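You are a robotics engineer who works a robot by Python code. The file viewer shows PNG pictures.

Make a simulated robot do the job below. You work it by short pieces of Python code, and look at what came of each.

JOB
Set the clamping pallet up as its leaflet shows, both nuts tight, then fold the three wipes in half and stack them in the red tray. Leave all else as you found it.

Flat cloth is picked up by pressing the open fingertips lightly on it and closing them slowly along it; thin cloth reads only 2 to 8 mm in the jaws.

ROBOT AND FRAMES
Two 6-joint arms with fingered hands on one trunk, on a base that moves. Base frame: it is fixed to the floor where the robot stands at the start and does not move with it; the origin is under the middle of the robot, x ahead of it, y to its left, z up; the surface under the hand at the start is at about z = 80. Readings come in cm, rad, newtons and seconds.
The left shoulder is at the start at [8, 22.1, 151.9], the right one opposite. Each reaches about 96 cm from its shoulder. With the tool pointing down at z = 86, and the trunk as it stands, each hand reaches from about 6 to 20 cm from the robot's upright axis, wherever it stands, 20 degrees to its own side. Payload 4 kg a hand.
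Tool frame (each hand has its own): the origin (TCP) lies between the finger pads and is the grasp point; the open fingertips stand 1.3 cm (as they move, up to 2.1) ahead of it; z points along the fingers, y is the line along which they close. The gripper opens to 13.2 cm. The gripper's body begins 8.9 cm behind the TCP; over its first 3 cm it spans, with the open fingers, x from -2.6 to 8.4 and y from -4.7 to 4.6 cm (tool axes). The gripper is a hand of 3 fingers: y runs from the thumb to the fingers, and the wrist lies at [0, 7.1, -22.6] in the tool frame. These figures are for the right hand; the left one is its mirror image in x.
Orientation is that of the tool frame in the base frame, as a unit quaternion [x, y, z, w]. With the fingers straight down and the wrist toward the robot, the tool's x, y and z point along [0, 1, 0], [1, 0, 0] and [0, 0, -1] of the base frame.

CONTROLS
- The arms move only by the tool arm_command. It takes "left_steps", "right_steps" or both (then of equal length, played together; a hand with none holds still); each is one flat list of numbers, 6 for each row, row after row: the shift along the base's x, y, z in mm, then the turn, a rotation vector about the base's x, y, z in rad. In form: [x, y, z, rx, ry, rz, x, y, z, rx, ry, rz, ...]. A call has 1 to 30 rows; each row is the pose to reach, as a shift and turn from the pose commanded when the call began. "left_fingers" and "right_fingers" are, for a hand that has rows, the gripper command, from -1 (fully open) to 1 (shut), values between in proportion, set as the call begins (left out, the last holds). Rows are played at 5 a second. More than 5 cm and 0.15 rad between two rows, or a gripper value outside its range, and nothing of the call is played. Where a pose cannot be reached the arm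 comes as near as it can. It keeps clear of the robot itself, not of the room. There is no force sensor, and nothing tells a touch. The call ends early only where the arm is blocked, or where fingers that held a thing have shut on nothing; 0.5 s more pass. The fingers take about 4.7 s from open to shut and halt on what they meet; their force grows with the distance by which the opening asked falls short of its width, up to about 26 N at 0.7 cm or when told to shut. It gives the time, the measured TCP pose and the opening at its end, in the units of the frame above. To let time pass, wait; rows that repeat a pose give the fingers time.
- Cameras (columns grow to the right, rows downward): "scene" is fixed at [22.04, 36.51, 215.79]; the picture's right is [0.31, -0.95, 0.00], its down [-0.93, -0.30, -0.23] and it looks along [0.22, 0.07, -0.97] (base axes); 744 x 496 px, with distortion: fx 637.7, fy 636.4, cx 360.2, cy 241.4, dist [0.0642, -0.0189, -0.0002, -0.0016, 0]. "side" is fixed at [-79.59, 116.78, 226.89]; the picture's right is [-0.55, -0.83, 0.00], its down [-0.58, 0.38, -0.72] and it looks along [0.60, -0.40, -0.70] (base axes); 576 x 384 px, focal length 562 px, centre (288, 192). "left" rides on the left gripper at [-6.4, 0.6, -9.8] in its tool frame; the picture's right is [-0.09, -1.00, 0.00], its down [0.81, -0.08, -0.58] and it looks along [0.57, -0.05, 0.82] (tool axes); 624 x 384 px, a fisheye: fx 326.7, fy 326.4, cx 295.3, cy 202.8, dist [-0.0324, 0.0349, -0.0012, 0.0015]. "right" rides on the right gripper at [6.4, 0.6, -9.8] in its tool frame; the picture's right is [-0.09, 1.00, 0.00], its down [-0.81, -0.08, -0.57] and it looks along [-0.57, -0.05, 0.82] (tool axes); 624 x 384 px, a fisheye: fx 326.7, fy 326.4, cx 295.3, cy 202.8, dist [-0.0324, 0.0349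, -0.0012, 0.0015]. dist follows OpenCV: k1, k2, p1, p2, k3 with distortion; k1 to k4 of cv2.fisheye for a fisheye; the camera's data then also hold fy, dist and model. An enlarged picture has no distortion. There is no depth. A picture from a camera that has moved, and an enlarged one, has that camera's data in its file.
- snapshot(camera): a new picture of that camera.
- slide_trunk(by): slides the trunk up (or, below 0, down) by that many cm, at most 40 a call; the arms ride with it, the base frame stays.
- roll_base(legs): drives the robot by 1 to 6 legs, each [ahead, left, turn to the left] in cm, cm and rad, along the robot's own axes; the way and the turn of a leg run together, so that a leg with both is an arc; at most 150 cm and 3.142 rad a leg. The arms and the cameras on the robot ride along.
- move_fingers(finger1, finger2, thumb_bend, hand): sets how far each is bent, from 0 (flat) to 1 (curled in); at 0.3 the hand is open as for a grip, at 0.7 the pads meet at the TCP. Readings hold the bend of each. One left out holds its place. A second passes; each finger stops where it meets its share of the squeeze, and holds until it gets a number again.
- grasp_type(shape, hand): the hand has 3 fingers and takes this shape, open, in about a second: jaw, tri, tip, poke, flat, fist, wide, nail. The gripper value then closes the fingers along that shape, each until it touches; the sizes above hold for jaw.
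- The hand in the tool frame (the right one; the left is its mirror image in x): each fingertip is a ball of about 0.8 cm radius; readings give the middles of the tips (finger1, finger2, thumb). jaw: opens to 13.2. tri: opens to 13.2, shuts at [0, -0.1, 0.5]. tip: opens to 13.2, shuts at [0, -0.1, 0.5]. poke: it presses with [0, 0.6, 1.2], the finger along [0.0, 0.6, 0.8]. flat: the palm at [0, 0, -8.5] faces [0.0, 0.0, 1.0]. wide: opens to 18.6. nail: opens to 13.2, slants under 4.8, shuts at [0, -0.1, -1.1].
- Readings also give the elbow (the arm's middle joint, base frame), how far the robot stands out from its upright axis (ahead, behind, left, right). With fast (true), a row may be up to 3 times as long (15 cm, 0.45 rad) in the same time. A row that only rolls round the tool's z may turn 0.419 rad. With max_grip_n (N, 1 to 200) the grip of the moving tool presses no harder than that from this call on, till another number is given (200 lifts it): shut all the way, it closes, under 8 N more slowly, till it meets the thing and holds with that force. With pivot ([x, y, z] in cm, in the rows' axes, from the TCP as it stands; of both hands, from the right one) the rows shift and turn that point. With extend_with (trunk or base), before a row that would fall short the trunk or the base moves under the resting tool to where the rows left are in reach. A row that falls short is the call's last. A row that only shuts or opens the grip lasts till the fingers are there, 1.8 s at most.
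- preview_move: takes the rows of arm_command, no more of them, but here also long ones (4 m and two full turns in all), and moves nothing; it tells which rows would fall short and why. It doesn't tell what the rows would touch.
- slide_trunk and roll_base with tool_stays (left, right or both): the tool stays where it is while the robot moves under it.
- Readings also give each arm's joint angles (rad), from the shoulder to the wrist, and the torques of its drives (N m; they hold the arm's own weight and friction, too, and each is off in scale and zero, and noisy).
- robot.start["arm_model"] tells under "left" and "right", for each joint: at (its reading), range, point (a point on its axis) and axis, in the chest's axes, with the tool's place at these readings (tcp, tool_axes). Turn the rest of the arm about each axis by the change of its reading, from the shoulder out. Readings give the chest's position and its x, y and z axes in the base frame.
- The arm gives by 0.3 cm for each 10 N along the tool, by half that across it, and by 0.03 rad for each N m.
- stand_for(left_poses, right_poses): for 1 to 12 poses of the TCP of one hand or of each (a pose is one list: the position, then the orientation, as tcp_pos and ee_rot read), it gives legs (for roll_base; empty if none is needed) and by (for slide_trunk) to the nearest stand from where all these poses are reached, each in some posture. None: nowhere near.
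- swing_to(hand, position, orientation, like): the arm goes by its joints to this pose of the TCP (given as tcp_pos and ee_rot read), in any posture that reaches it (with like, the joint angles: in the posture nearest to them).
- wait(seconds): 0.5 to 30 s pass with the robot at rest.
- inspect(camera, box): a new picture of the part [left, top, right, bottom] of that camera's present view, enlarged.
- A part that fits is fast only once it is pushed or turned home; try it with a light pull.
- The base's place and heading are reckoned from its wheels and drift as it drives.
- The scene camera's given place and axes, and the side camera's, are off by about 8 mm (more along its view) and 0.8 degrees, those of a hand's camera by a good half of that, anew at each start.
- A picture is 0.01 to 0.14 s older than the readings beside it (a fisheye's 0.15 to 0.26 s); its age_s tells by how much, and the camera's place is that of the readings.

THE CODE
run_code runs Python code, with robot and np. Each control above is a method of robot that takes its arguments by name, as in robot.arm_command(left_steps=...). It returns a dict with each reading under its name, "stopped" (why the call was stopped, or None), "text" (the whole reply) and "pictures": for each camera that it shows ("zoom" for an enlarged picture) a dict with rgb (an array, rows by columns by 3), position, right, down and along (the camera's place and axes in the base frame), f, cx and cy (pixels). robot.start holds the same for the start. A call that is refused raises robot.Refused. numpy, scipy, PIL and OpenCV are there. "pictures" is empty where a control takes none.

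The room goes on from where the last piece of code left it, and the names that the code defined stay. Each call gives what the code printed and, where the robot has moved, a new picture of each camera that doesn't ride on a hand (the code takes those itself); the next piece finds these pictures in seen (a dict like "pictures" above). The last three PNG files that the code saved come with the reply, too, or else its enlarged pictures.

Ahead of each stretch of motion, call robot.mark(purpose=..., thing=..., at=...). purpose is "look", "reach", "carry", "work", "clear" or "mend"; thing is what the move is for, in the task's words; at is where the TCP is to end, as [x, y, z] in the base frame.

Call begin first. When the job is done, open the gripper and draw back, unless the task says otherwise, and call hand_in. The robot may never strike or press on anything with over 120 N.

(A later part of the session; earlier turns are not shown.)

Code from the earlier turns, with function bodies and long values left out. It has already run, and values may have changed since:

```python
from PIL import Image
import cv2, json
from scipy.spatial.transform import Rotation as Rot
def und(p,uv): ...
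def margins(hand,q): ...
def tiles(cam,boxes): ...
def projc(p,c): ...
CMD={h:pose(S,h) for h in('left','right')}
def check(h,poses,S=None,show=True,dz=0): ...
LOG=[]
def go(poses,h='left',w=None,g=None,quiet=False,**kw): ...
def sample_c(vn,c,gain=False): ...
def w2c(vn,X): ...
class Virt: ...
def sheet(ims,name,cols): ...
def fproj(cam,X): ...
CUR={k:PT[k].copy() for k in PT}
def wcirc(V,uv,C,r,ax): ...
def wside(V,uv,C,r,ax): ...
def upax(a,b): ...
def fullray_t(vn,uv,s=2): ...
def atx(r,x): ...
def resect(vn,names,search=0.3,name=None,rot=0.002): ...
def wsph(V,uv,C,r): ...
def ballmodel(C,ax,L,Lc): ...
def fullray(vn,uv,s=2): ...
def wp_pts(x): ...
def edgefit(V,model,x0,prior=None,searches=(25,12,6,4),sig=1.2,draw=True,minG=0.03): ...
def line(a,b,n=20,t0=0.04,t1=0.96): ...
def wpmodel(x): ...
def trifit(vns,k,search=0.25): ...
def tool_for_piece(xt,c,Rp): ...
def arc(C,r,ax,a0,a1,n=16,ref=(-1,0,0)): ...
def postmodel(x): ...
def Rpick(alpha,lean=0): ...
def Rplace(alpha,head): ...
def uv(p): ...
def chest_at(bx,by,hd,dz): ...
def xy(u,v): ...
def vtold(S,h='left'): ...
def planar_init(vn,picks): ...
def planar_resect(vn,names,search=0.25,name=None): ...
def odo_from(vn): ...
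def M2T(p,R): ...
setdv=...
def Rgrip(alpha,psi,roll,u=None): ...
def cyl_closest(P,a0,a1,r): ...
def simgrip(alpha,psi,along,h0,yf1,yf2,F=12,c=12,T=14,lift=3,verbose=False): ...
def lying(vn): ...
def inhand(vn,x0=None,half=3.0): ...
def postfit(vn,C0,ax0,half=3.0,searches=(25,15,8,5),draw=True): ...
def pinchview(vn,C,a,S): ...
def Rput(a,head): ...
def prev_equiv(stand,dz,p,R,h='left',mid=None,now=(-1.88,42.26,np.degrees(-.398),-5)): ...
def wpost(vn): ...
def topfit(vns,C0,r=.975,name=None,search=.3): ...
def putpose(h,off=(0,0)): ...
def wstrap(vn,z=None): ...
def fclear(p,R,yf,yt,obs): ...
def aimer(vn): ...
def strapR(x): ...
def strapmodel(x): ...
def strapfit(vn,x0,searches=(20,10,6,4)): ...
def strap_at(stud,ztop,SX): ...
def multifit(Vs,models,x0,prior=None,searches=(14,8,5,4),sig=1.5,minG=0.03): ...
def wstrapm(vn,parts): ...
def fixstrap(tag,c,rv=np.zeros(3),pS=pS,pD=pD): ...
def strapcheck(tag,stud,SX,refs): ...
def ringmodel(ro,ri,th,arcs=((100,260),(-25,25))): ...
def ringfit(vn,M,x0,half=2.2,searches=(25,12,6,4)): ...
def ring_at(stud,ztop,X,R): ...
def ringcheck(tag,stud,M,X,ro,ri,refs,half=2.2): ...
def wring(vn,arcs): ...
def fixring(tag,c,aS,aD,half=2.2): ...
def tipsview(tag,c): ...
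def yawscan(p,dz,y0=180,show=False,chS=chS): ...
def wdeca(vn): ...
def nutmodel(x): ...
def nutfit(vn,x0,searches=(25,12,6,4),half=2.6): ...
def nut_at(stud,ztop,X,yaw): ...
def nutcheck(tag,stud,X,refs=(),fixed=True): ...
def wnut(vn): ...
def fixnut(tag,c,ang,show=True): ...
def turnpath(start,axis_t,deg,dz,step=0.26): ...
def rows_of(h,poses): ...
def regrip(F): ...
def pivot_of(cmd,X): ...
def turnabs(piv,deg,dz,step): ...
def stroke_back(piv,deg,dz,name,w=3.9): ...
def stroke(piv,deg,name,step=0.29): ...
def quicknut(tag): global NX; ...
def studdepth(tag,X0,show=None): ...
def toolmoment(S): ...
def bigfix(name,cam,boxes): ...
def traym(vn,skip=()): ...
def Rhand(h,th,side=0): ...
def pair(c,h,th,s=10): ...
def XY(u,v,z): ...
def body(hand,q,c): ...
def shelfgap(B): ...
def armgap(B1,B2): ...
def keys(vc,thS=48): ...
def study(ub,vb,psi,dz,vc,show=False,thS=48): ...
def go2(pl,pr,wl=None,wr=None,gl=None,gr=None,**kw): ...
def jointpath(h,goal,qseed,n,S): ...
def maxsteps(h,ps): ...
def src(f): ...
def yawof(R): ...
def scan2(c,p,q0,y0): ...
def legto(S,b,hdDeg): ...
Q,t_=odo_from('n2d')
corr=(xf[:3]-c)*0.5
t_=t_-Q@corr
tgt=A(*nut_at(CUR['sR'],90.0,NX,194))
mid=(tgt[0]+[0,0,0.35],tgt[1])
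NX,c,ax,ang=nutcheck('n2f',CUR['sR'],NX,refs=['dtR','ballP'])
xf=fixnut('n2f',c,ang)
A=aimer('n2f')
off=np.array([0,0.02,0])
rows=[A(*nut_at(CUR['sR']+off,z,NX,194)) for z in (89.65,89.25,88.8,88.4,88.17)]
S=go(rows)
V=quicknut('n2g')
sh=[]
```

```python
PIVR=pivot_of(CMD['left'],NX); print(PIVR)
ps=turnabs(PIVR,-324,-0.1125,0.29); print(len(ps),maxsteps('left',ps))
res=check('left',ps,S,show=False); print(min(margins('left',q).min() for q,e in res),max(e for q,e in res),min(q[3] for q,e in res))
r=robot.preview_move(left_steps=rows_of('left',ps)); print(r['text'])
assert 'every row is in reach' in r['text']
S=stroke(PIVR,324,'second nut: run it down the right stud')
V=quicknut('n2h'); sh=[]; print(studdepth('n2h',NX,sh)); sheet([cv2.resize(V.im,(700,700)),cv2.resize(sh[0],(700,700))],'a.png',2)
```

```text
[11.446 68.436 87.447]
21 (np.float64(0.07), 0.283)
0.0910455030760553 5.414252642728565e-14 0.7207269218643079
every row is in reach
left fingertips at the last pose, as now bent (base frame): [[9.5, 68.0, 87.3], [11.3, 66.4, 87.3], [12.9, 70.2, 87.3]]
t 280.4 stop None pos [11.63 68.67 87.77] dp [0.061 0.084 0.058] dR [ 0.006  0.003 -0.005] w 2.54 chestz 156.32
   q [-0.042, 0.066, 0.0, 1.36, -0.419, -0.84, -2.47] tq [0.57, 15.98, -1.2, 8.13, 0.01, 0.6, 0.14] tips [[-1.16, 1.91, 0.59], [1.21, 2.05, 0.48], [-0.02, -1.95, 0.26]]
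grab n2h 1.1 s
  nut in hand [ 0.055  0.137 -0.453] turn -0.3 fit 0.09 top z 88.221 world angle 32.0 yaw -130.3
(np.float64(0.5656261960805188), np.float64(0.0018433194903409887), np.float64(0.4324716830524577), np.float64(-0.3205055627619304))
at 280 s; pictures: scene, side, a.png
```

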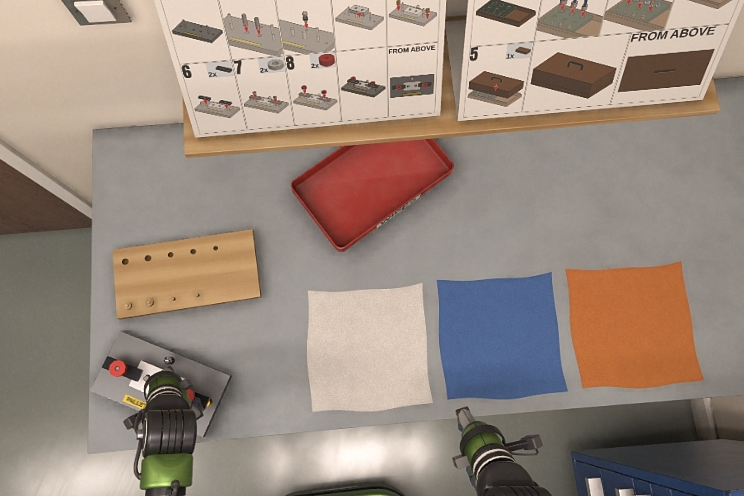

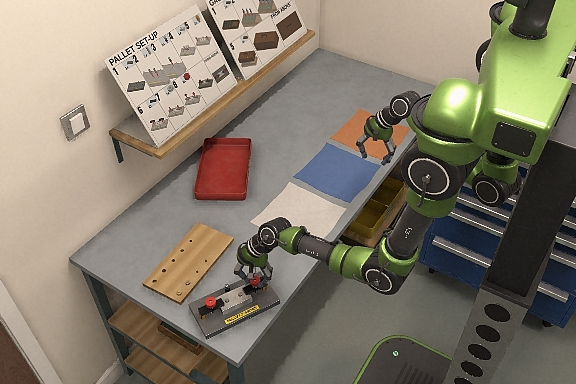

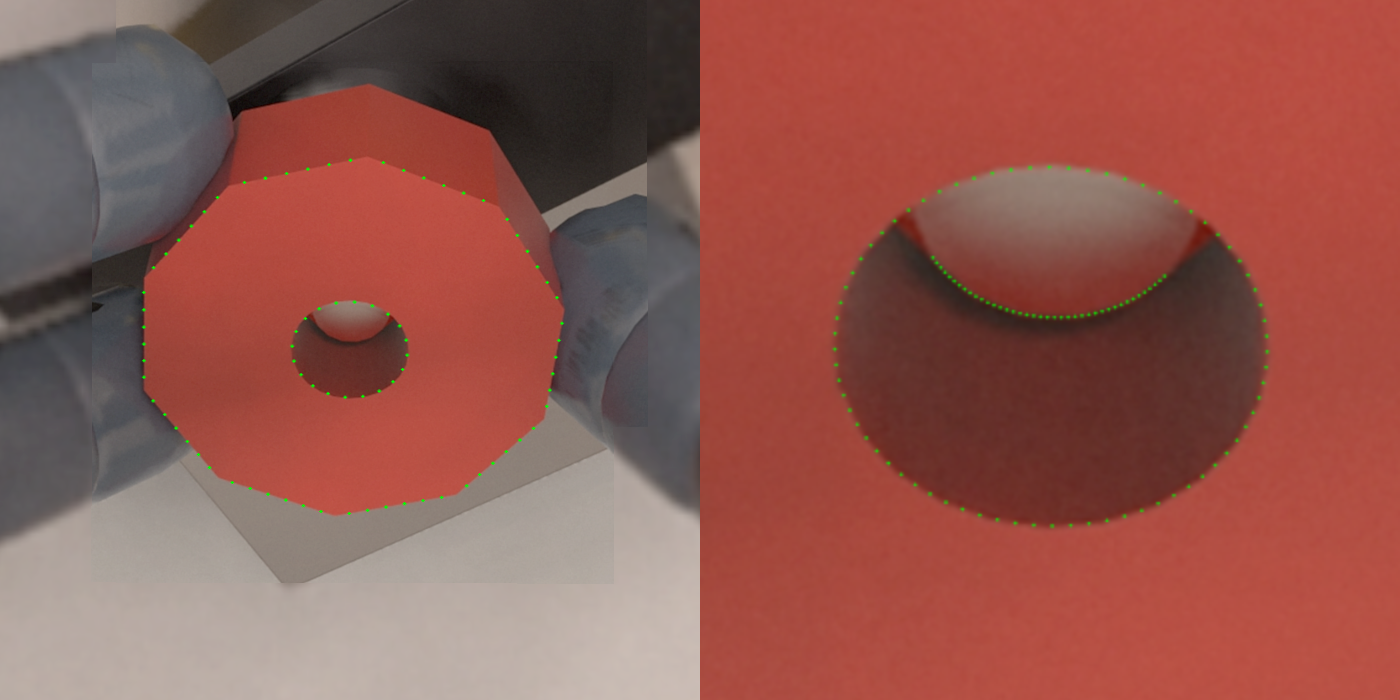

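```python
nm='second nut: run it down the right stud'
S=stroke_back(PIVR,324,0.08,nm); S=regrip(10); S=stroke(PIVR,324,nm)
V=quicknut('n2i'); sh=[]; d=studdepth('n2i',NX,sh); print(d)
if abs(d[0]-0.453)<0.03 and not S['stopped']:
    S=stroke_back(PIVR,324,0.0,nm); S=regrip(10); S=stroke(PIVR,324,nm)
    V=quicknut('n2j'); sh=[]; d=studdepth('n2j',NX,sh); print(d)
sheet([cv2.resize(V.im,(700,700)),cv2.resize(sh[0],(700,700))],'a.png',2)
```

```text
t 286.1 stop None pos [11.69 68.57 87.83] dp [0.057 0.085 0.038] dR [ 0.001 -0.003 -0.004] w 3.99 chestz 156.32
   q [0.066, 0.047, 0.0, 1.382, 0.227, -0.766, 2.78] tq [1.52, 14.53, -1.25, 8.12, 0.08, 0.24, -0.05] tips [[-1.17, 2.72, 0.44], [1.2, 2.72, 0.48], [0.03, -2.76, 0.41]]
t 287.4 stop None pos [11.68 68.57 87.81] dp [0.047 0.085 0.018] dR [ 0.001 -0.003 -0.004] w 2.67 chestz 156.31
   q [0.066, 0.047, 0.0, 1.382, 0.227, -0.766, 2.78] tq [0.92, 15.28, -1.12, 8.62, 0.03, 0.42, -0.02] tips [[-1.23, 2.06, 0.48], [1.14, 2.03, 0.52], [0.01, -2.09, 0.29]]
t 292.4 stop None pos [11.61 68.64 87.68] dp [0.041 0.054 0.001] dR [ 0.004 -0.001  0.001] w 2.67 chestz 156.32
   q [-0.042, 0.063, 0.0, 1.36, -0.421, -0.838, -2.463] tq [1.56, 16.91, -1.35, 8.26, -0.53, 0.16, -0.19] tips [[-1.23, 2.06, 0.48], [1.14, 2.03, 0.52], [0.01, -2.09, 0.29]]
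grab n2i 0.7 s
  nut in hand [ 0.032  0.12  -0.445] turn 0.5 fit 0.06 top z 88.110 world angle 31.4 yaw -130.1
(np.float64(0.454147470472181), np.float64(0.0018042862914677538), np.float64(0.43244543173608774), np.float64(0.5690802250143329))
t 297.4 stop None pos [11.67 68.58 87.71] dp [0.037 0.095 0.031] dR [ 0.002 -0.008  0.   ] w 3.83 chestz 156.32
   q [0.066, 0.045, 0.0, 1.381, 0.227, -0.757, 2.784] tq [0.4, 14.43, -1.35, 8.22, -0.02, 0.36, 0.02] tips [[-1.2, 2.72, 0.43], [1.19, 2.63, 0.44], [-0.07, -2.91, 0.52]]
t 298.8 stop None pos [11.72 68.58 87.67] dp [ 0.087  0.095 -0.009] dR [ 0.003 -0.007 -0.001] w 2.48 chestz 156.31
   q [0.065, 0.045, 0.0, 1.381, 0.225, -0.756, 2.784] tq [1.15, 14.76, -1.36, 7.59, -0.04, 0.14, -0.02] tips [[-1.13, 1.95, 0.56], [1.17, 2.11, 0.41], [0.02, -1.95, 0.45]]
t 303.7 stop None pos [11.65 68.7  87.58] dp [0.081 0.114 0.013] dR [ 0.004 -0.003  0.001] w 2.44 chestz 156.32
   q [-0.04, 0.063, 0.0, 1.356, -0.421, -0.831, -2.461] tq [1.89, 15.4, -1.2, 8.42, -0.46, 0.12, -0.13] tips [[-1.13, 1.95, 0.56], [1.2, 1.99, 0.53], [0.02, -1.95, 0.45]]
grab n2j 0.6 s
  nut in hand [ 0.04   0.174 -0.425] turn -6.0 fit 0.05 top z 87.995 world angle 2.0 yaw -130.0
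(np.float64(0.3426389474982974), np.float64(0.001170519463646081), np.float64(0.43253295180244183), np.float64(-5.904854923236816))
at 304 s; pictures: scene, side, a.png
```

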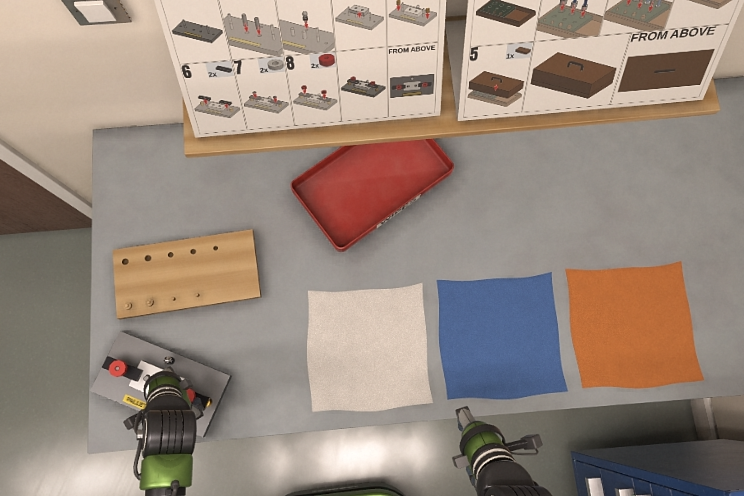

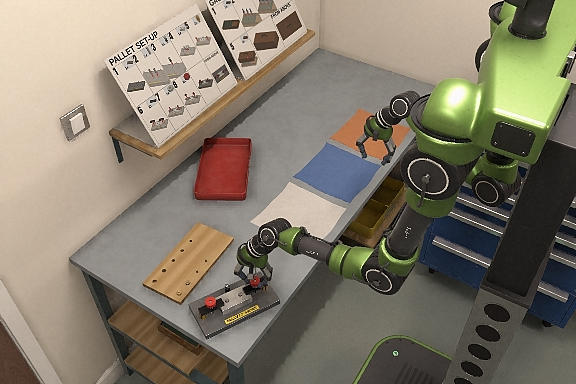

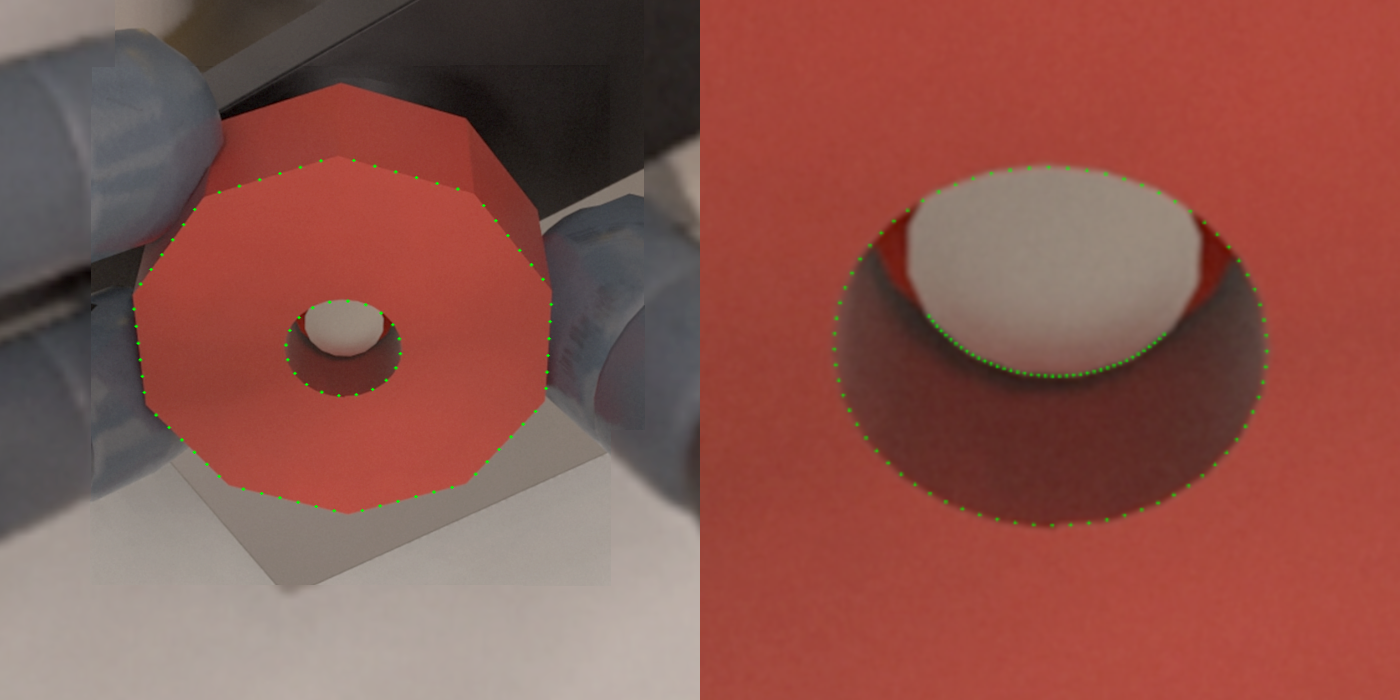

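```python
res=check('left',turnabs(PIVR,330,0,0.39),S,show=False); m=min(margins('left',q).min() for q,e in res); print('margin',m)
back=330 if m>0.06 else 294
S=stroke_back(PIVR,back,0.0,nm,w=4.1); S=regrip(10); S=stroke(PIVR,back+0,nm)
V=quicknut('n2k'); sh=[]; d=studdepth('n2k',NX,sh); print(d)
sheet([cv2.resize(V.im,(700,700)),cv2.resize(sh[0],(700,700))],'a.png',2)
```

```text
margin 0.04557524932156243
t 308.5 stop None pos [11.74 68.49 87.58] dp [0.107 0.106 0.013] dR [-0.005 -0.002 -0.001] w 4.09 chestz 156.32
   q [0.141, 0.103, 0.0, 1.309, 0.604, -1.002, 2.07] tq [0.67, 15.9, -1.35, 8.05, 0.19, 0.12, 0.02] tips [[-1.22, 2.74, 0.55], [1.19, 2.91, 0.5], [0.06, -2.99, 0.43]]
t 309.7 stop None pos [11.73 68.48 87.54] dp [ 0.097  0.096 -0.027] dR [-0.001 -0.004 -0.003] w 2.34 chestz 156.31
   q [0.141, 0.101, 0.0, 1.311, 0.602, -1.0, 2.068] tq [1.12, 16.44, -1.36, 7.97, 0.09, 0.1, -0.03] tips [[-1.15, 1.98, 0.5], [1.2, 1.96, 0.56], [-0.05, -2.07, 0.4]]
t 314.0 stop None pos [11.68 68.72 87.45] dp [ 0.111  0.134 -0.015] dR [ 0.006 -0.002 -0.003] w 2.41 chestz 156.31
   q [-0.04, 0.066, 0.0, 1.349, -0.422, -0.827, -2.464] tq [2.01, 15.61, -1.29, 8.9, -0.4, 0.23, -0.17] tips [[-1.15, 1.98, 0.5], [1.2, 1.96, 0.56], [-0.05, -2.07, 0.4]]
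grab n2k 0.6 s
  nut in hand [ 0.036  0.222 -0.462] turn -1.8 fit 0.04 top z 87.900 world angle 33.5 yaw -130.3
(np.float64(0.24042127636697155), np.float64(0.0004347230425350071), np.float64(0.43208974512239867), np.float64(-1.7616326486134337))
at 314 s; pictures: scene, side, a.png
```

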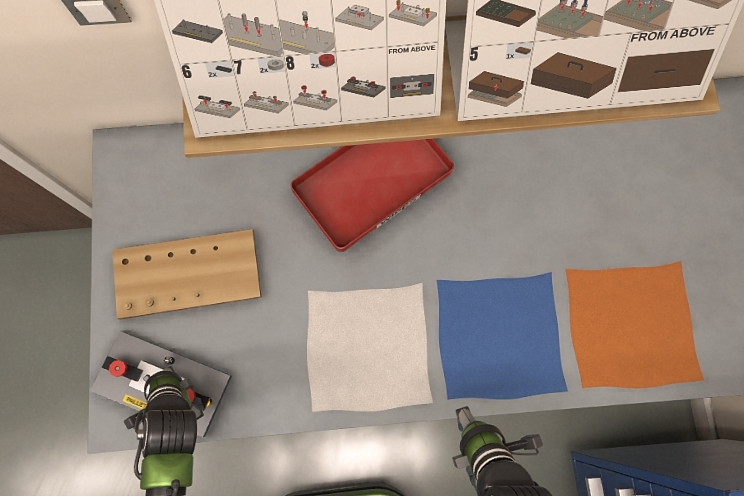

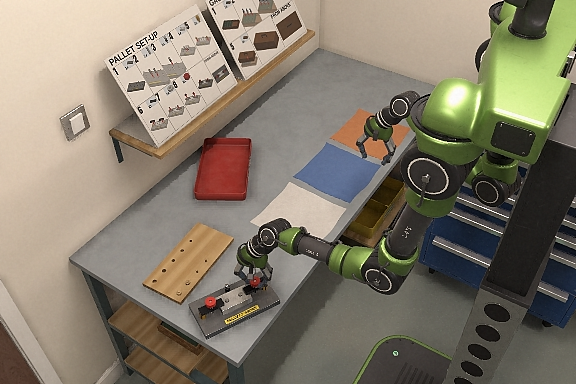

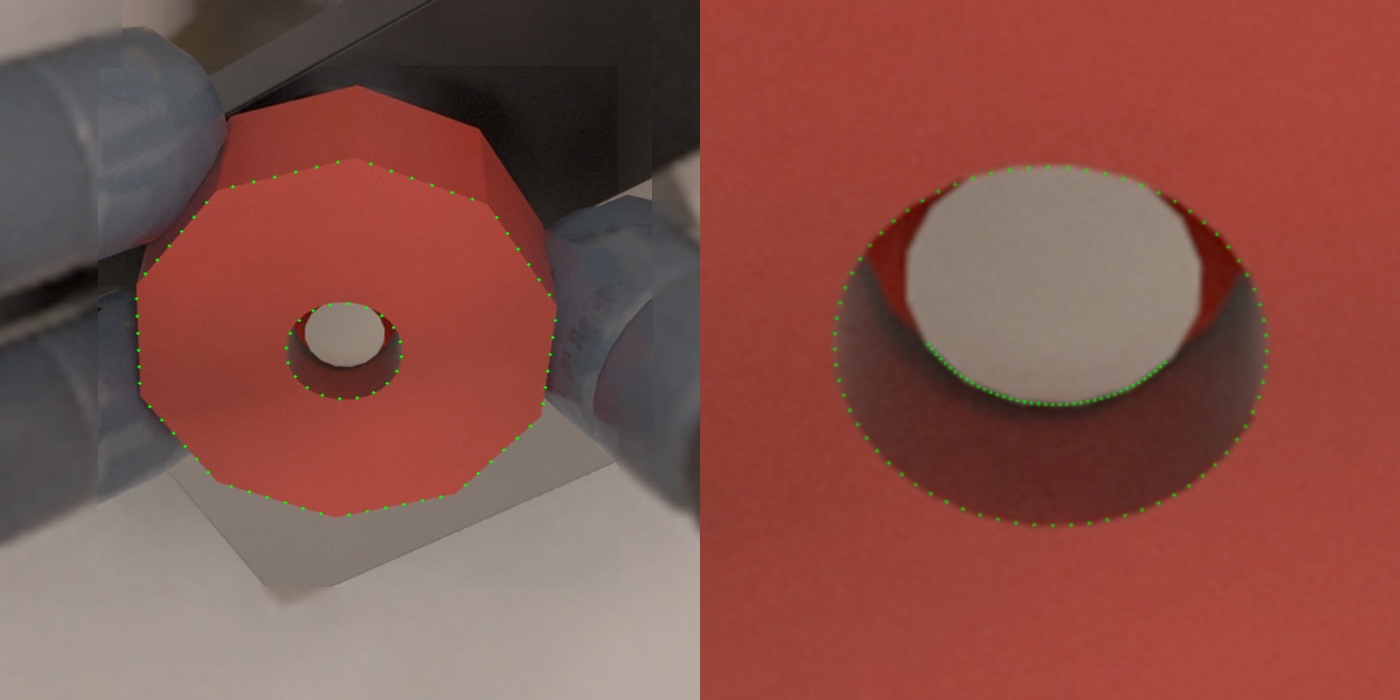

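```python
nm='second nut: tighten it on the right stud'
S=stroke_back(PIVR,290,0.03,nm,w=4.1); S=regrip(200); S=stroke(PIVR,200,nm)
V=quicknut('n2l'); sh=[]; d=studdepth('n2l',NX,sh); print(d,'twist',toolmoment(S))
sheet([cv2.resize(V.im,(700,700)),cv2.resize(sh[0],(700,700))],'a.png',2)
```

```text
t 318.6 stop None pos [11.69 68.45 87.52] dp [0.062 0.079 0.025] dR [-0.004 -0.003 -0.001] w 4.06 chestz 156.32
   q [0.148, 0.112, 0.0, 1.297, 0.632, -1.04, 1.993] tq [0.55, 15.82, -1.24, 7.99, 0.2, 0.13, 0.02] tips [[-1.21, 2.79, 0.49], [1.2, 2.78, 0.51], [-0.02, -2.98, 0.44]]
t 320.1 stop None pos [11.73 68.47 87.45] dp [ 0.102  0.099 -0.045] dR [-0.001 -0.001 -0.001] w 2.51 chestz 156.31
   q [0.148, 0.112, 0.0, 1.295, 0.628, -1.04, 1.995] tq [1.11, 17.01, -1.31, 8.09, 0.16, 0.09, -0.02] tips [[-1.2, 1.88, 0.47], [1.22, 1.89, 0.44], [-0.02, -1.93, 0.33]]
t 323.5 stop None pos [11.36 68.65 87.38] dp [ 0.064  0.091 -0.045] dR [-0.001  0.002 -0.004] w 2.51 chestz 156.32
   q [-0.094, 0.351, 0.0, 0.965, -0.579, -1.695, -0.993] tq [1.68, 22.07, -1.36, 7.49, -0.61, -0.22, -0.01] tips [[-1.1, 2.0, 0.44], [1.22, 1.89, 0.44], [-0.02, -1.93, 0.33]]
grab n2l 0.6 s
  nut in hand [ 0.03   0.189 -0.459] turn 1.3 fit 0.09 top z 87.839 world angle 12.4 yaw -40.3
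(np.float64(0.17291431099917984), np.float64(0.00023997038415378292), np.float64(0.43096446034856556), np.float64(1.235406331564656)) twist -0.21957357582627027
at 323 s; pictures: scene, side, a.png
```

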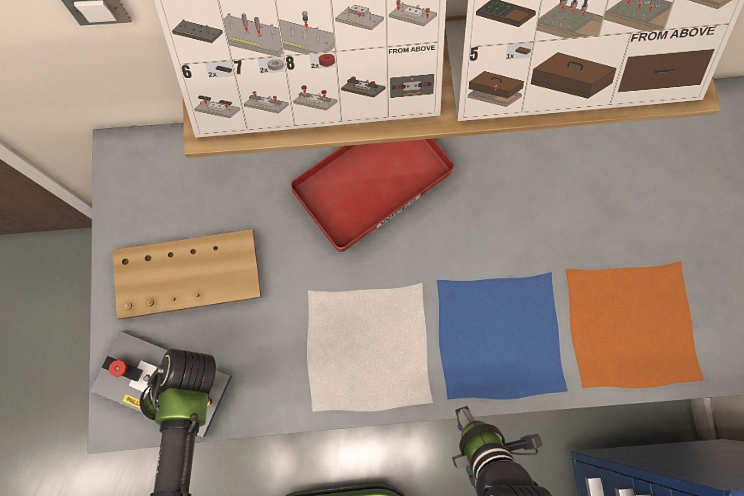

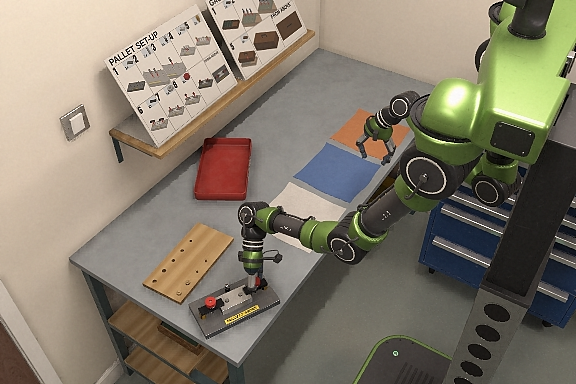

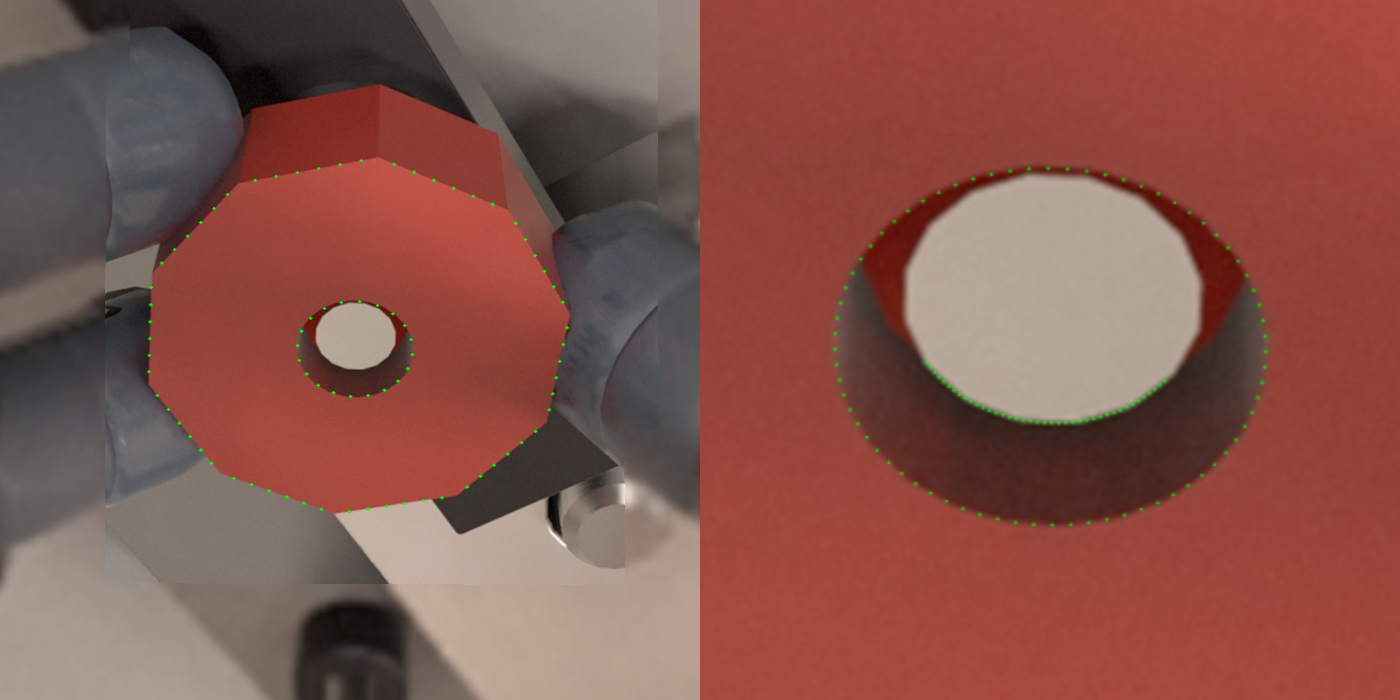

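```python
S=stroke(PIVR,55,nm,step=0.15)
V=quicknut('n2m'); sh=[]; d=studdepth('n2m',NX,sh); print(d,'twist',toolmoment(S))
sheet([cv2.resize(V.im,(700,700)),cv2.resize(sh[0],(700,700))],'a.png',2)
```

```text
t 325.7 stop None pos [11.51 68.73 87.36] dp [ 0.049  0.101 -0.046] dR [ 0.002 -0.001  0.008] w 2.51 chestz 156.32
   q [-0.105, 0.154, 0.0, 1.239, -0.686, -1.182, -1.77] tq [1.22, 17.61, -1.31, 7.37, -0.45, -0.03, -0.28] tips [[-1.22, 1.86, 0.58], [1.22, 1.89, 0.44], [-0.02, -1.93, 0.33]]
grab n2m 0.6 s
  nut in hand [ 0.055  0.18  -0.464] turn -2.0 fit 0.11 top z 87.826 world angle 33.4 yaw -94.6
(np.float64(0.15671231261947055), np.float64(-0.00066995577193629), np.float64(0.4308911523580841), np.float64(-1.9346879920899496)) twist 0.4301857393491897
at 326 s; pictures: scene, side, a.png
```

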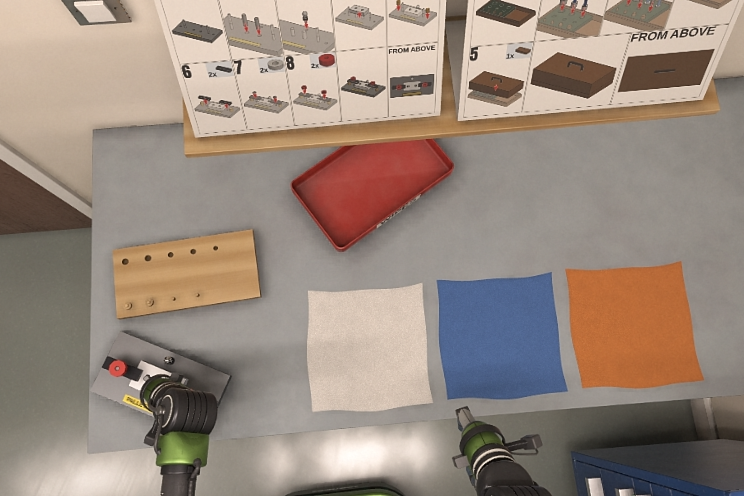

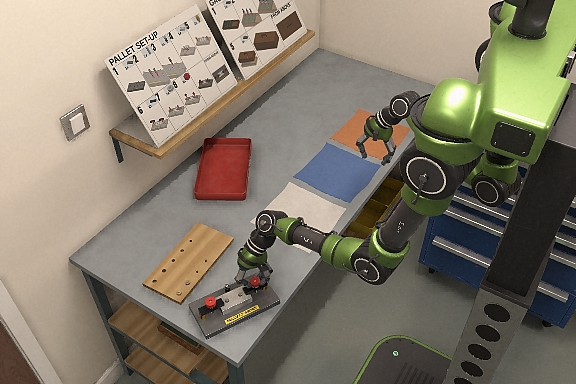

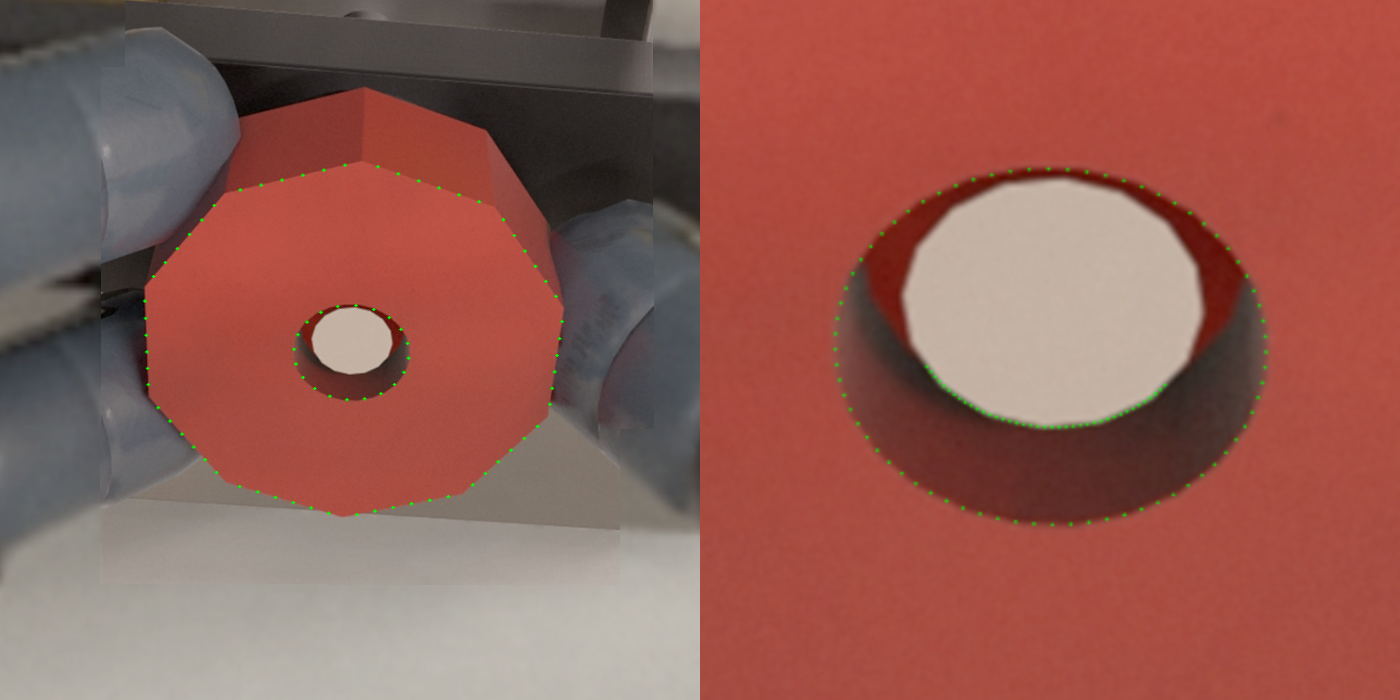

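```python
S=stroke(PIVR,20,nm,step=0.1)
V=quicknut('n2n'); sh=[]; d=studdepth('n2n',NX,sh); print(d,'twist',toolmoment(S))
sheet([cv2.resize(V.im,(700,700)),cv2.resize(sh[0],(700,700))],'a.png',2)
```

```text
t 327.1 stop None pos [11.79 68.61 87.38] dp [ 0.264 -0.002 -0.019] dR [-0.003 -0.002  0.004] w 2.48 chestz 156.31
   q [-0.075, 0.099, 0.0, 1.309, -0.578, -0.969, -2.126] tq [2.54, 13.92, -1.23, 7.75, -0.81, -0.26, -0.54] tips [[-1.19, 2.01, 0.52], [1.18, 1.7, 0.43], [-0.02, -1.93, 0.33]]
grab n2n 0.6 s
  nut in hand [-0.177  0.158 -0.448] turn -11.8 fit 0.14 top z 87.822 world angle 22.9 yaw -114.9
(np.float64(0.15422079622230178), np.float64(-0.000600558437409269), np.float64(0.43135538642605786), np.float64(-11.786268545810033)) twist 0.20160490020027058
at 327 s; pictures: scene, side, a.png
```

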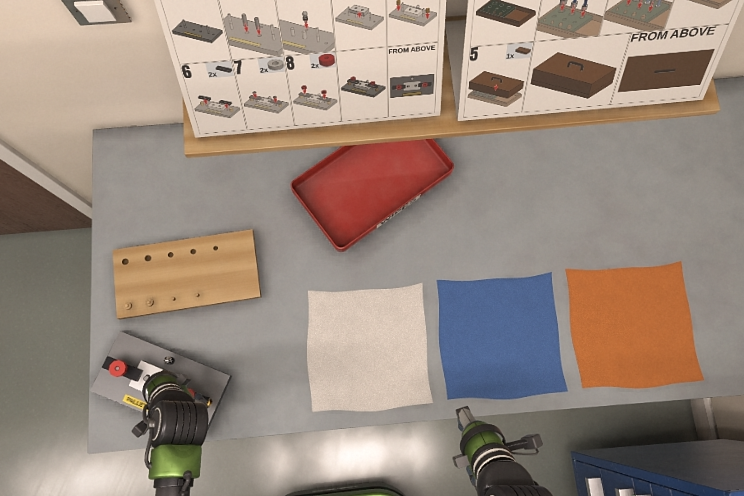

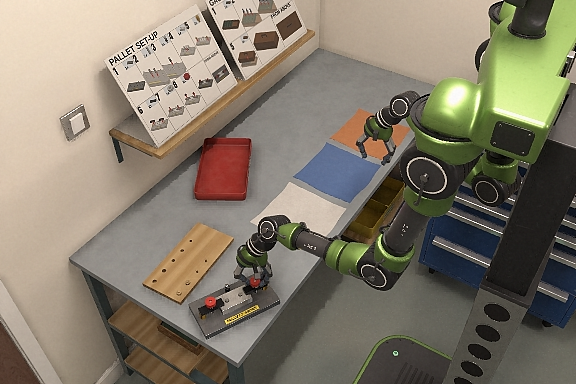

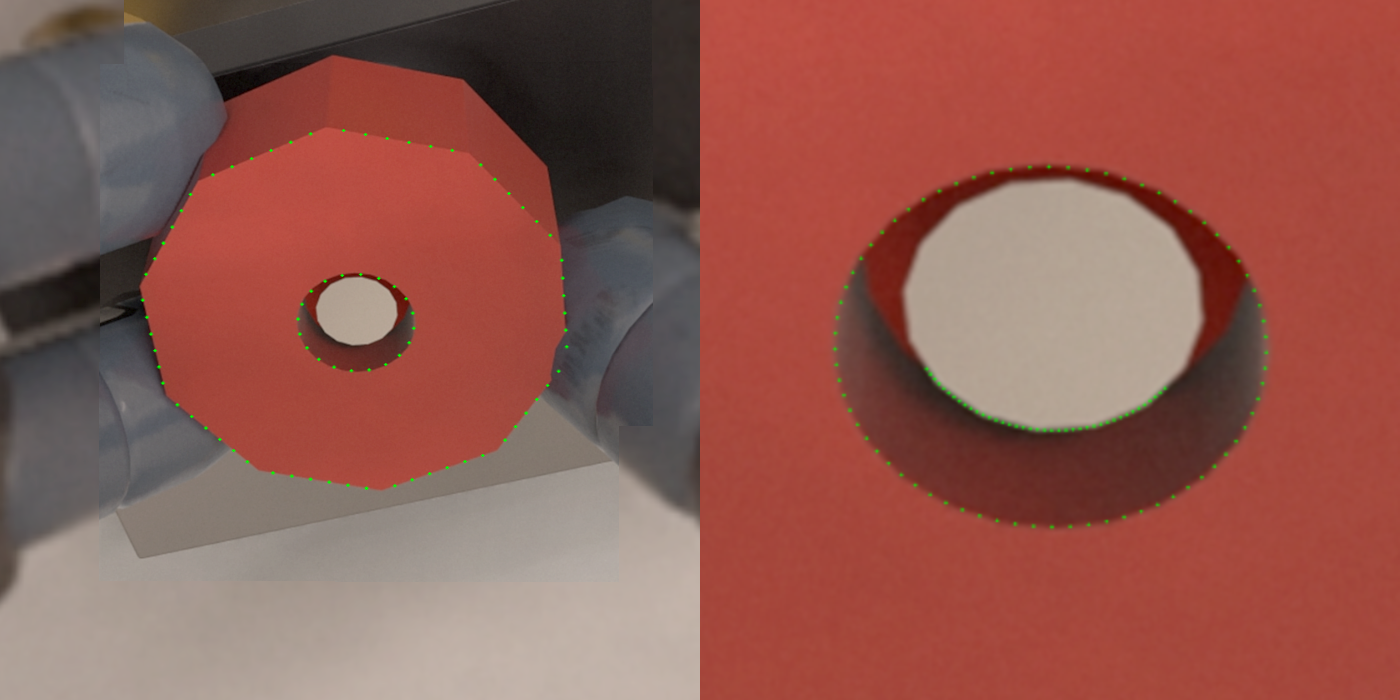

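```python
S=stroke(PIVR,12,nm,step=0.1)
V=quicknut('n2o'); sh=[]; d=studdepth('n2o',NX,sh); print(d,'twist',toolmoment(S))
sheet([cv2.resize(V.im,(700,700)),cv2.resize(sh[0],(700,700))],'a.png',2)
```

```text
t 328.3 stop None pos [11.8  68.56 87.4 ] dp [ 0.239 -0.032  0.005] dR [-0.    -0.003  0.008] w 2.48 chestz 156.31
   q [-0.049, 0.072, 0.0, 1.342, -0.461, -0.855, -2.377] tq [4.38, 12.82, -1.26, 7.89, -1.04, -0.26, -0.76] tips [[-1.19, 2.01, 0.52], [1.18, 1.7, 0.43], [-0.02, -1.93, 0.33]]
grab n2o 0.6 s
  nut in hand [-0.187  0.155 -0.427] turn 12.8 fit 0.11 top z 87.811 world angle 22.5 yaw -126.7
(np.float64(0.1549216160286737), np.float64(-0.001247175295218004), np.float64(0.431268488600572), np.float64(12.832776702193936)) twist 0.46792838267993747
at 328 s; pictures: scene, side, a.png
```

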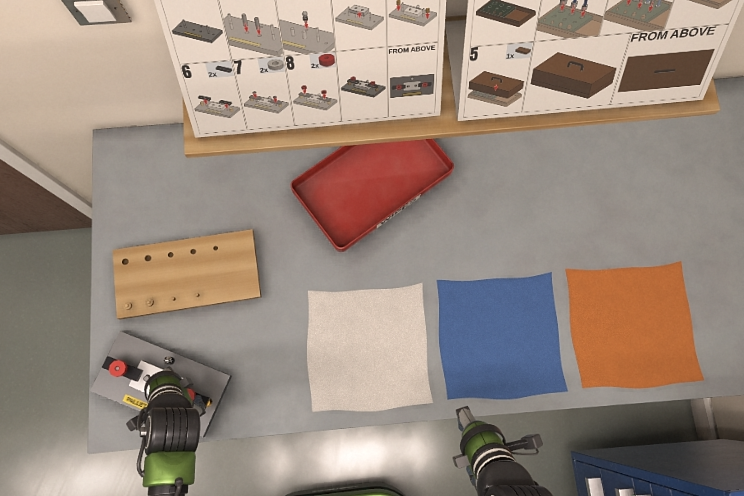

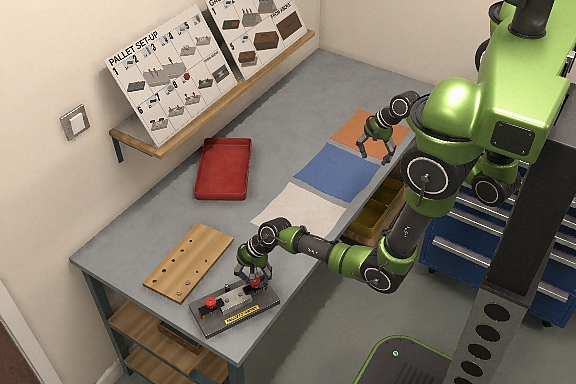

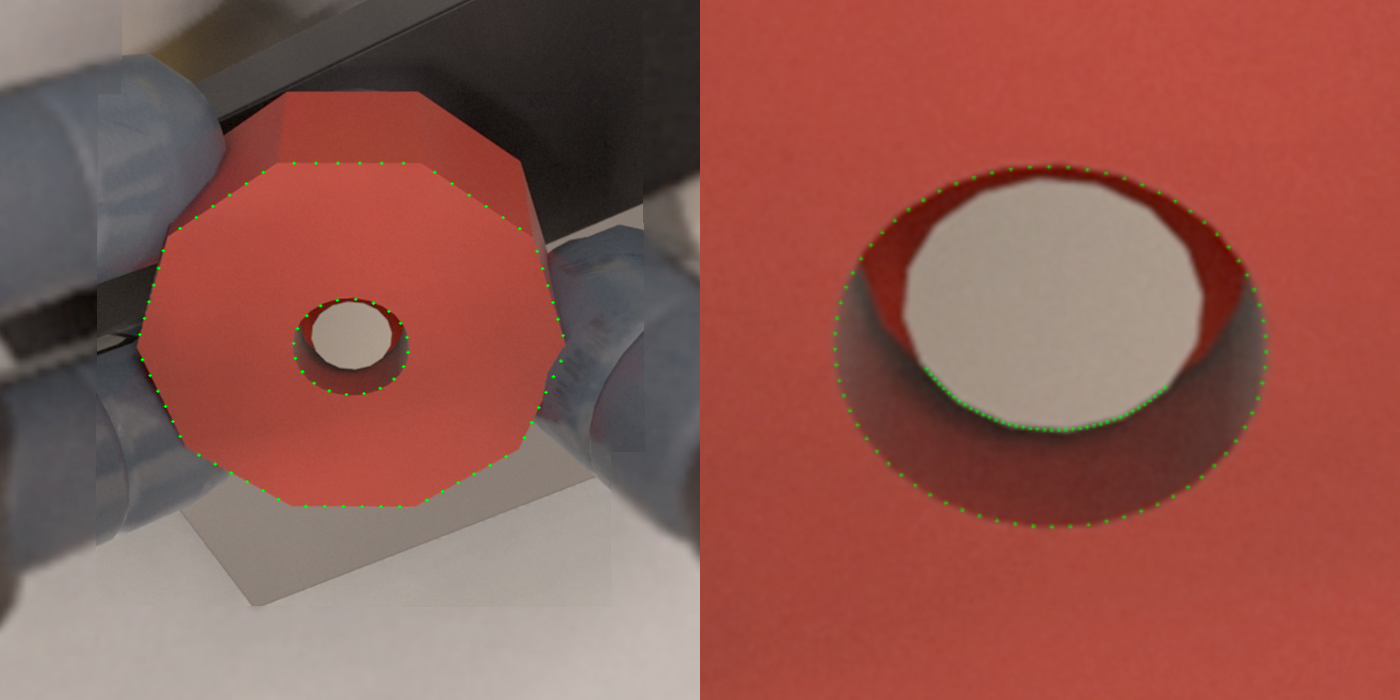

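```python
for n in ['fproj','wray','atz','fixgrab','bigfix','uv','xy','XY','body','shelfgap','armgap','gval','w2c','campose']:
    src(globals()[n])
shapes={}
for h,cmd,s in LOG:
    shapes.setdefault((h,s[h+'_shape']),[]).append((s[h+'_width'],s[h+'_fingertips'],s[h+'_bend']))
for k,v in shapes.items():
    v=sorted(v,key=lambda a:a[0]); print(k,len(v)); 
    for a in (v[0],v[len(v)//2],v[-1]): print('   ',a)
```

```text
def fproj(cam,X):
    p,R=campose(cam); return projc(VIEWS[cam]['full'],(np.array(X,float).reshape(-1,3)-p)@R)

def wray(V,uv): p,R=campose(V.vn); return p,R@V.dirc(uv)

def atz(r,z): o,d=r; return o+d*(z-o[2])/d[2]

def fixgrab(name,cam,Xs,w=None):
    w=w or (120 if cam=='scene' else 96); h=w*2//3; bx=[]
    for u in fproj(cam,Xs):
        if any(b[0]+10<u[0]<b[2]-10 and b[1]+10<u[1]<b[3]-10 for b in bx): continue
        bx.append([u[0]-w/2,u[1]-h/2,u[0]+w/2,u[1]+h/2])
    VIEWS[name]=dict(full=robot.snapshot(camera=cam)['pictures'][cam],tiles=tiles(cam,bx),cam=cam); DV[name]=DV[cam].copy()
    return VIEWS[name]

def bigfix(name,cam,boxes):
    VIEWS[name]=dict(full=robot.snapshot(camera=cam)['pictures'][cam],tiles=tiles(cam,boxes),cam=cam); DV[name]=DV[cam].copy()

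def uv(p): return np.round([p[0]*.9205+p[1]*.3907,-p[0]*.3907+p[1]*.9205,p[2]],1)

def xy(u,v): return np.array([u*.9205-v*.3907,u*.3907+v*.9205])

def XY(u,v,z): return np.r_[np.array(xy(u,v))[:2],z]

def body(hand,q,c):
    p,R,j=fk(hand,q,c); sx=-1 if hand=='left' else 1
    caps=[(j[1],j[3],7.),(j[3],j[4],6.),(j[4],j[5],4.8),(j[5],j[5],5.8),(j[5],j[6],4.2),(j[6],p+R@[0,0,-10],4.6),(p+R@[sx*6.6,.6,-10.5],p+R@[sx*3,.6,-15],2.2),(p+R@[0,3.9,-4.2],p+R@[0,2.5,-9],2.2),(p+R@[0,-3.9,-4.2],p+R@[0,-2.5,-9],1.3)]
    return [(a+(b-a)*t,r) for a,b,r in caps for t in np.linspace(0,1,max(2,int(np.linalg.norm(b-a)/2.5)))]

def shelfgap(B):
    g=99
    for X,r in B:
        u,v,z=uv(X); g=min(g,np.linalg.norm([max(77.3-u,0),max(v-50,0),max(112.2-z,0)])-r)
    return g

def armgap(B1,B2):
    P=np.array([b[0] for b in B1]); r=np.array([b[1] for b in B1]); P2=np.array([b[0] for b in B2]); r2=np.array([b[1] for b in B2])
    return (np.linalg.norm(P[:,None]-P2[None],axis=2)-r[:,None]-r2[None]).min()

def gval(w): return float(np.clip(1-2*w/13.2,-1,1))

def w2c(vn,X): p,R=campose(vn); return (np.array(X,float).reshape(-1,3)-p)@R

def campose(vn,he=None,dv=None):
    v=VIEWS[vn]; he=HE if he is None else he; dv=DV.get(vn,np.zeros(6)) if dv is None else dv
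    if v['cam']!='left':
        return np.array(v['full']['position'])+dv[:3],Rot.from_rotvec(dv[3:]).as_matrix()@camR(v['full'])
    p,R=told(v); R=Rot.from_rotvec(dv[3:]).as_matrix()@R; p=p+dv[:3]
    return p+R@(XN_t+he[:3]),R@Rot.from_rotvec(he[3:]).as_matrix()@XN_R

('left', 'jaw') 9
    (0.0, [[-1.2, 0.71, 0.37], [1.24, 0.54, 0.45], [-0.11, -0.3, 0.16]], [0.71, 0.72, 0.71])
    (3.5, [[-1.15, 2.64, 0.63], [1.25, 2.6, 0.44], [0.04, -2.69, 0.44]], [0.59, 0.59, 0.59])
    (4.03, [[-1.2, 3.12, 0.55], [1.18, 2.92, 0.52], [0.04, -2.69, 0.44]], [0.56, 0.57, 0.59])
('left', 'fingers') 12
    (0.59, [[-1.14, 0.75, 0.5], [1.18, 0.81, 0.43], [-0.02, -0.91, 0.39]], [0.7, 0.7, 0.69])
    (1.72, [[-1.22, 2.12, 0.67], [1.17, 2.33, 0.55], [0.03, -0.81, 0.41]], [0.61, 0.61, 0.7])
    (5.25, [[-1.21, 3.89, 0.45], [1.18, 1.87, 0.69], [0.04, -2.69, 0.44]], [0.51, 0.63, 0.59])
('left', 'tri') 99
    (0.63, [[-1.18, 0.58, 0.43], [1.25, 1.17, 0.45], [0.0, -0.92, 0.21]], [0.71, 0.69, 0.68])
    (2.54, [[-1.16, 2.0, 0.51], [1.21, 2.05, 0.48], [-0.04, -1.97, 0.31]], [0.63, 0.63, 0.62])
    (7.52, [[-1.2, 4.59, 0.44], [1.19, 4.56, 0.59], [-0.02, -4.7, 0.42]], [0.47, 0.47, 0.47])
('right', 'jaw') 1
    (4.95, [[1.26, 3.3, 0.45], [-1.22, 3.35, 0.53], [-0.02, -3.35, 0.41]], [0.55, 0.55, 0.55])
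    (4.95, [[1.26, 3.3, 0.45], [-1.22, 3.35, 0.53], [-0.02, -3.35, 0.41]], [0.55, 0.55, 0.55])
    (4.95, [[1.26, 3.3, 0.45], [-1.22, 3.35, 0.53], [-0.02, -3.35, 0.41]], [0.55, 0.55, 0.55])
at 328 s; pictures: none, as the robot has not moved
```

```python
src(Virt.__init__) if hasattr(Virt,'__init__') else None
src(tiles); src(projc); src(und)
def ortho(vn,u0,u1,v0,v1,z,ppc=20):
    """picture of the plane z in bench coordinates: up = u, left = v"""
    us=u1-(np.arange(int((u1-u0)*ppc))+.5)/ppc; vs=v1-(np.arange(int((v1-v0)*ppc))+.5)/ppc
    U,Vv=np.meshgrid(us,vs,indexing='ij'); X=np.stack([U*.9205-Vv*.3907,U*.3907+Vv*.9205,np.full_like(U,z)],-1).reshape(-1,3)
    return X,U.shape
```

```text
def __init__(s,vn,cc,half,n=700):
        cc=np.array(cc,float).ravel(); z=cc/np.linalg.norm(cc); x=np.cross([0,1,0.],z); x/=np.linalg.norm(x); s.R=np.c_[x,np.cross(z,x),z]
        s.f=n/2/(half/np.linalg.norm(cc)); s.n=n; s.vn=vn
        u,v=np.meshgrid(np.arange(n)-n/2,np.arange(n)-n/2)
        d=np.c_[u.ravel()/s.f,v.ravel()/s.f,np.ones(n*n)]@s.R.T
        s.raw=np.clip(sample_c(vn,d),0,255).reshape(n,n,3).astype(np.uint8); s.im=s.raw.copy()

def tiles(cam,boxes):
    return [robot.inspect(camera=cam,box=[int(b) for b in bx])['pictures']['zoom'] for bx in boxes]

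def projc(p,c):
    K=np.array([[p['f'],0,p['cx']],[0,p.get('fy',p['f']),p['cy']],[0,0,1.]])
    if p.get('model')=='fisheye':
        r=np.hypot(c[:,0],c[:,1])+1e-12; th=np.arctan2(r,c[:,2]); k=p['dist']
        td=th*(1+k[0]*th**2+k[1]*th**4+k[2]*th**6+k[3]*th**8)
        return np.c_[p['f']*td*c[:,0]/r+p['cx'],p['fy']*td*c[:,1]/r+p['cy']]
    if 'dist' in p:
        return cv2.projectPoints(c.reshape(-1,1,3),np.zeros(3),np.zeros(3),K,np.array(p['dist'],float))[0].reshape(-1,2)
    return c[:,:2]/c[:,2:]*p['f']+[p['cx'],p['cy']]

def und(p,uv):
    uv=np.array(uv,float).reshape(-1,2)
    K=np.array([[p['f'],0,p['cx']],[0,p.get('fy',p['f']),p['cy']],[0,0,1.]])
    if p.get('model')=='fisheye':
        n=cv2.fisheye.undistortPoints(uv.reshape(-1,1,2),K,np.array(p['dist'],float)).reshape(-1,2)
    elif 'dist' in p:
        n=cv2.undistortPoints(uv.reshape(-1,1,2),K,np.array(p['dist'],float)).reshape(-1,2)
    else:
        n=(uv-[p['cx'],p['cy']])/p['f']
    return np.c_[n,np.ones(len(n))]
at 328 s; pictures: none, as the robot has not moved
```

```python
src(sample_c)
def plan(vn,u0,u1,v0,v1,z,ppc=15,grid=5):
    X,shp=ortho(vn,u0,u1,v0,v1,z,ppc); raw=np.clip(sample_c(vn,w2c(vn,X)),0,255).reshape(*shp,3).astype(np.uint8); im=raw.copy()
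    if grid:
        for u in np.arange(np.ceil(u0/grid)*grid,u1+.01,grid):
            y=int((u1-u)*ppc); cv2.putText(im,'%d'%u,(2,y+4),0,.4,(255,255,0),1)
            for v in np.arange(np.ceil(v0/grid)*grid,v1+.01,grid): cv2.circle(im,(int((v1-v)*ppc),y),1,(0,255,0),-1)
        for v in np.arange(np.ceil(v0/grid)*grid,v1+.01,grid): cv2.putText(im,'%d'%v,(int((v1-v)*ppc)-8,12),0,.4,(255,255,0),1)
    return raw,im
bigfix('W0','scene',[[x,y,x+186,y+124] for x in (270,420,558) for y in (110,210,310)])
raw0,im=plan('W0',25,98,-50,40,80.25,15); Image.fromarray(im).save('a.png')
sd=robot.snapshot(camera='side')['pictures']['side']['rgb']; im=cv2.resize(sd,None,fx=2.5,fy=2.5,interpolation=cv2.INTER_CUBIC)
for z,col in ((0,(255,0,0)),(20,(255,255,0)),(48,(0,255,255))):
    for v in range(0,90,10):
        for u in (33,40):
            q=fproj('side',XY(u,v,z))[0]*2.5; cv2.circle(im,(int(q[0]),int(q[1])),3,col,-1)
            if u==33: cv2.putText(im,str(v),(int(q[0])+4,int(q[1])+4),0,.45,col,1)
Image.fromarray(im).save('b.png')
```

```text
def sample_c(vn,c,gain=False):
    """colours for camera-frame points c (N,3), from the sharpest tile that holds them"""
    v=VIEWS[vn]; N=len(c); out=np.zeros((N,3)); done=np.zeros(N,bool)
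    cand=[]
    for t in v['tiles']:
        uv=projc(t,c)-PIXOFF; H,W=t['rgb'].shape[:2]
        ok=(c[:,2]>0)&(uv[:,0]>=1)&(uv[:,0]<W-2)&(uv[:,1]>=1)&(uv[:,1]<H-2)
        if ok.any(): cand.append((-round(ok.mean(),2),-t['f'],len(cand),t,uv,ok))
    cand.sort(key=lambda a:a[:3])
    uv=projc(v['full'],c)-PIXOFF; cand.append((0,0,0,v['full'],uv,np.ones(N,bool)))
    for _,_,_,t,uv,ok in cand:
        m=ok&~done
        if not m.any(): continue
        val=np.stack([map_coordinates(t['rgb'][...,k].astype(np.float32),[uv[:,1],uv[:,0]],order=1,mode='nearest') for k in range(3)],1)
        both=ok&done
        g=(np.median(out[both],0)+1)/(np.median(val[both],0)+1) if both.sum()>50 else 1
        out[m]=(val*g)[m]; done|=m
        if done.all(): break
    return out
at 328 s; pictures: a.png, b.png
```

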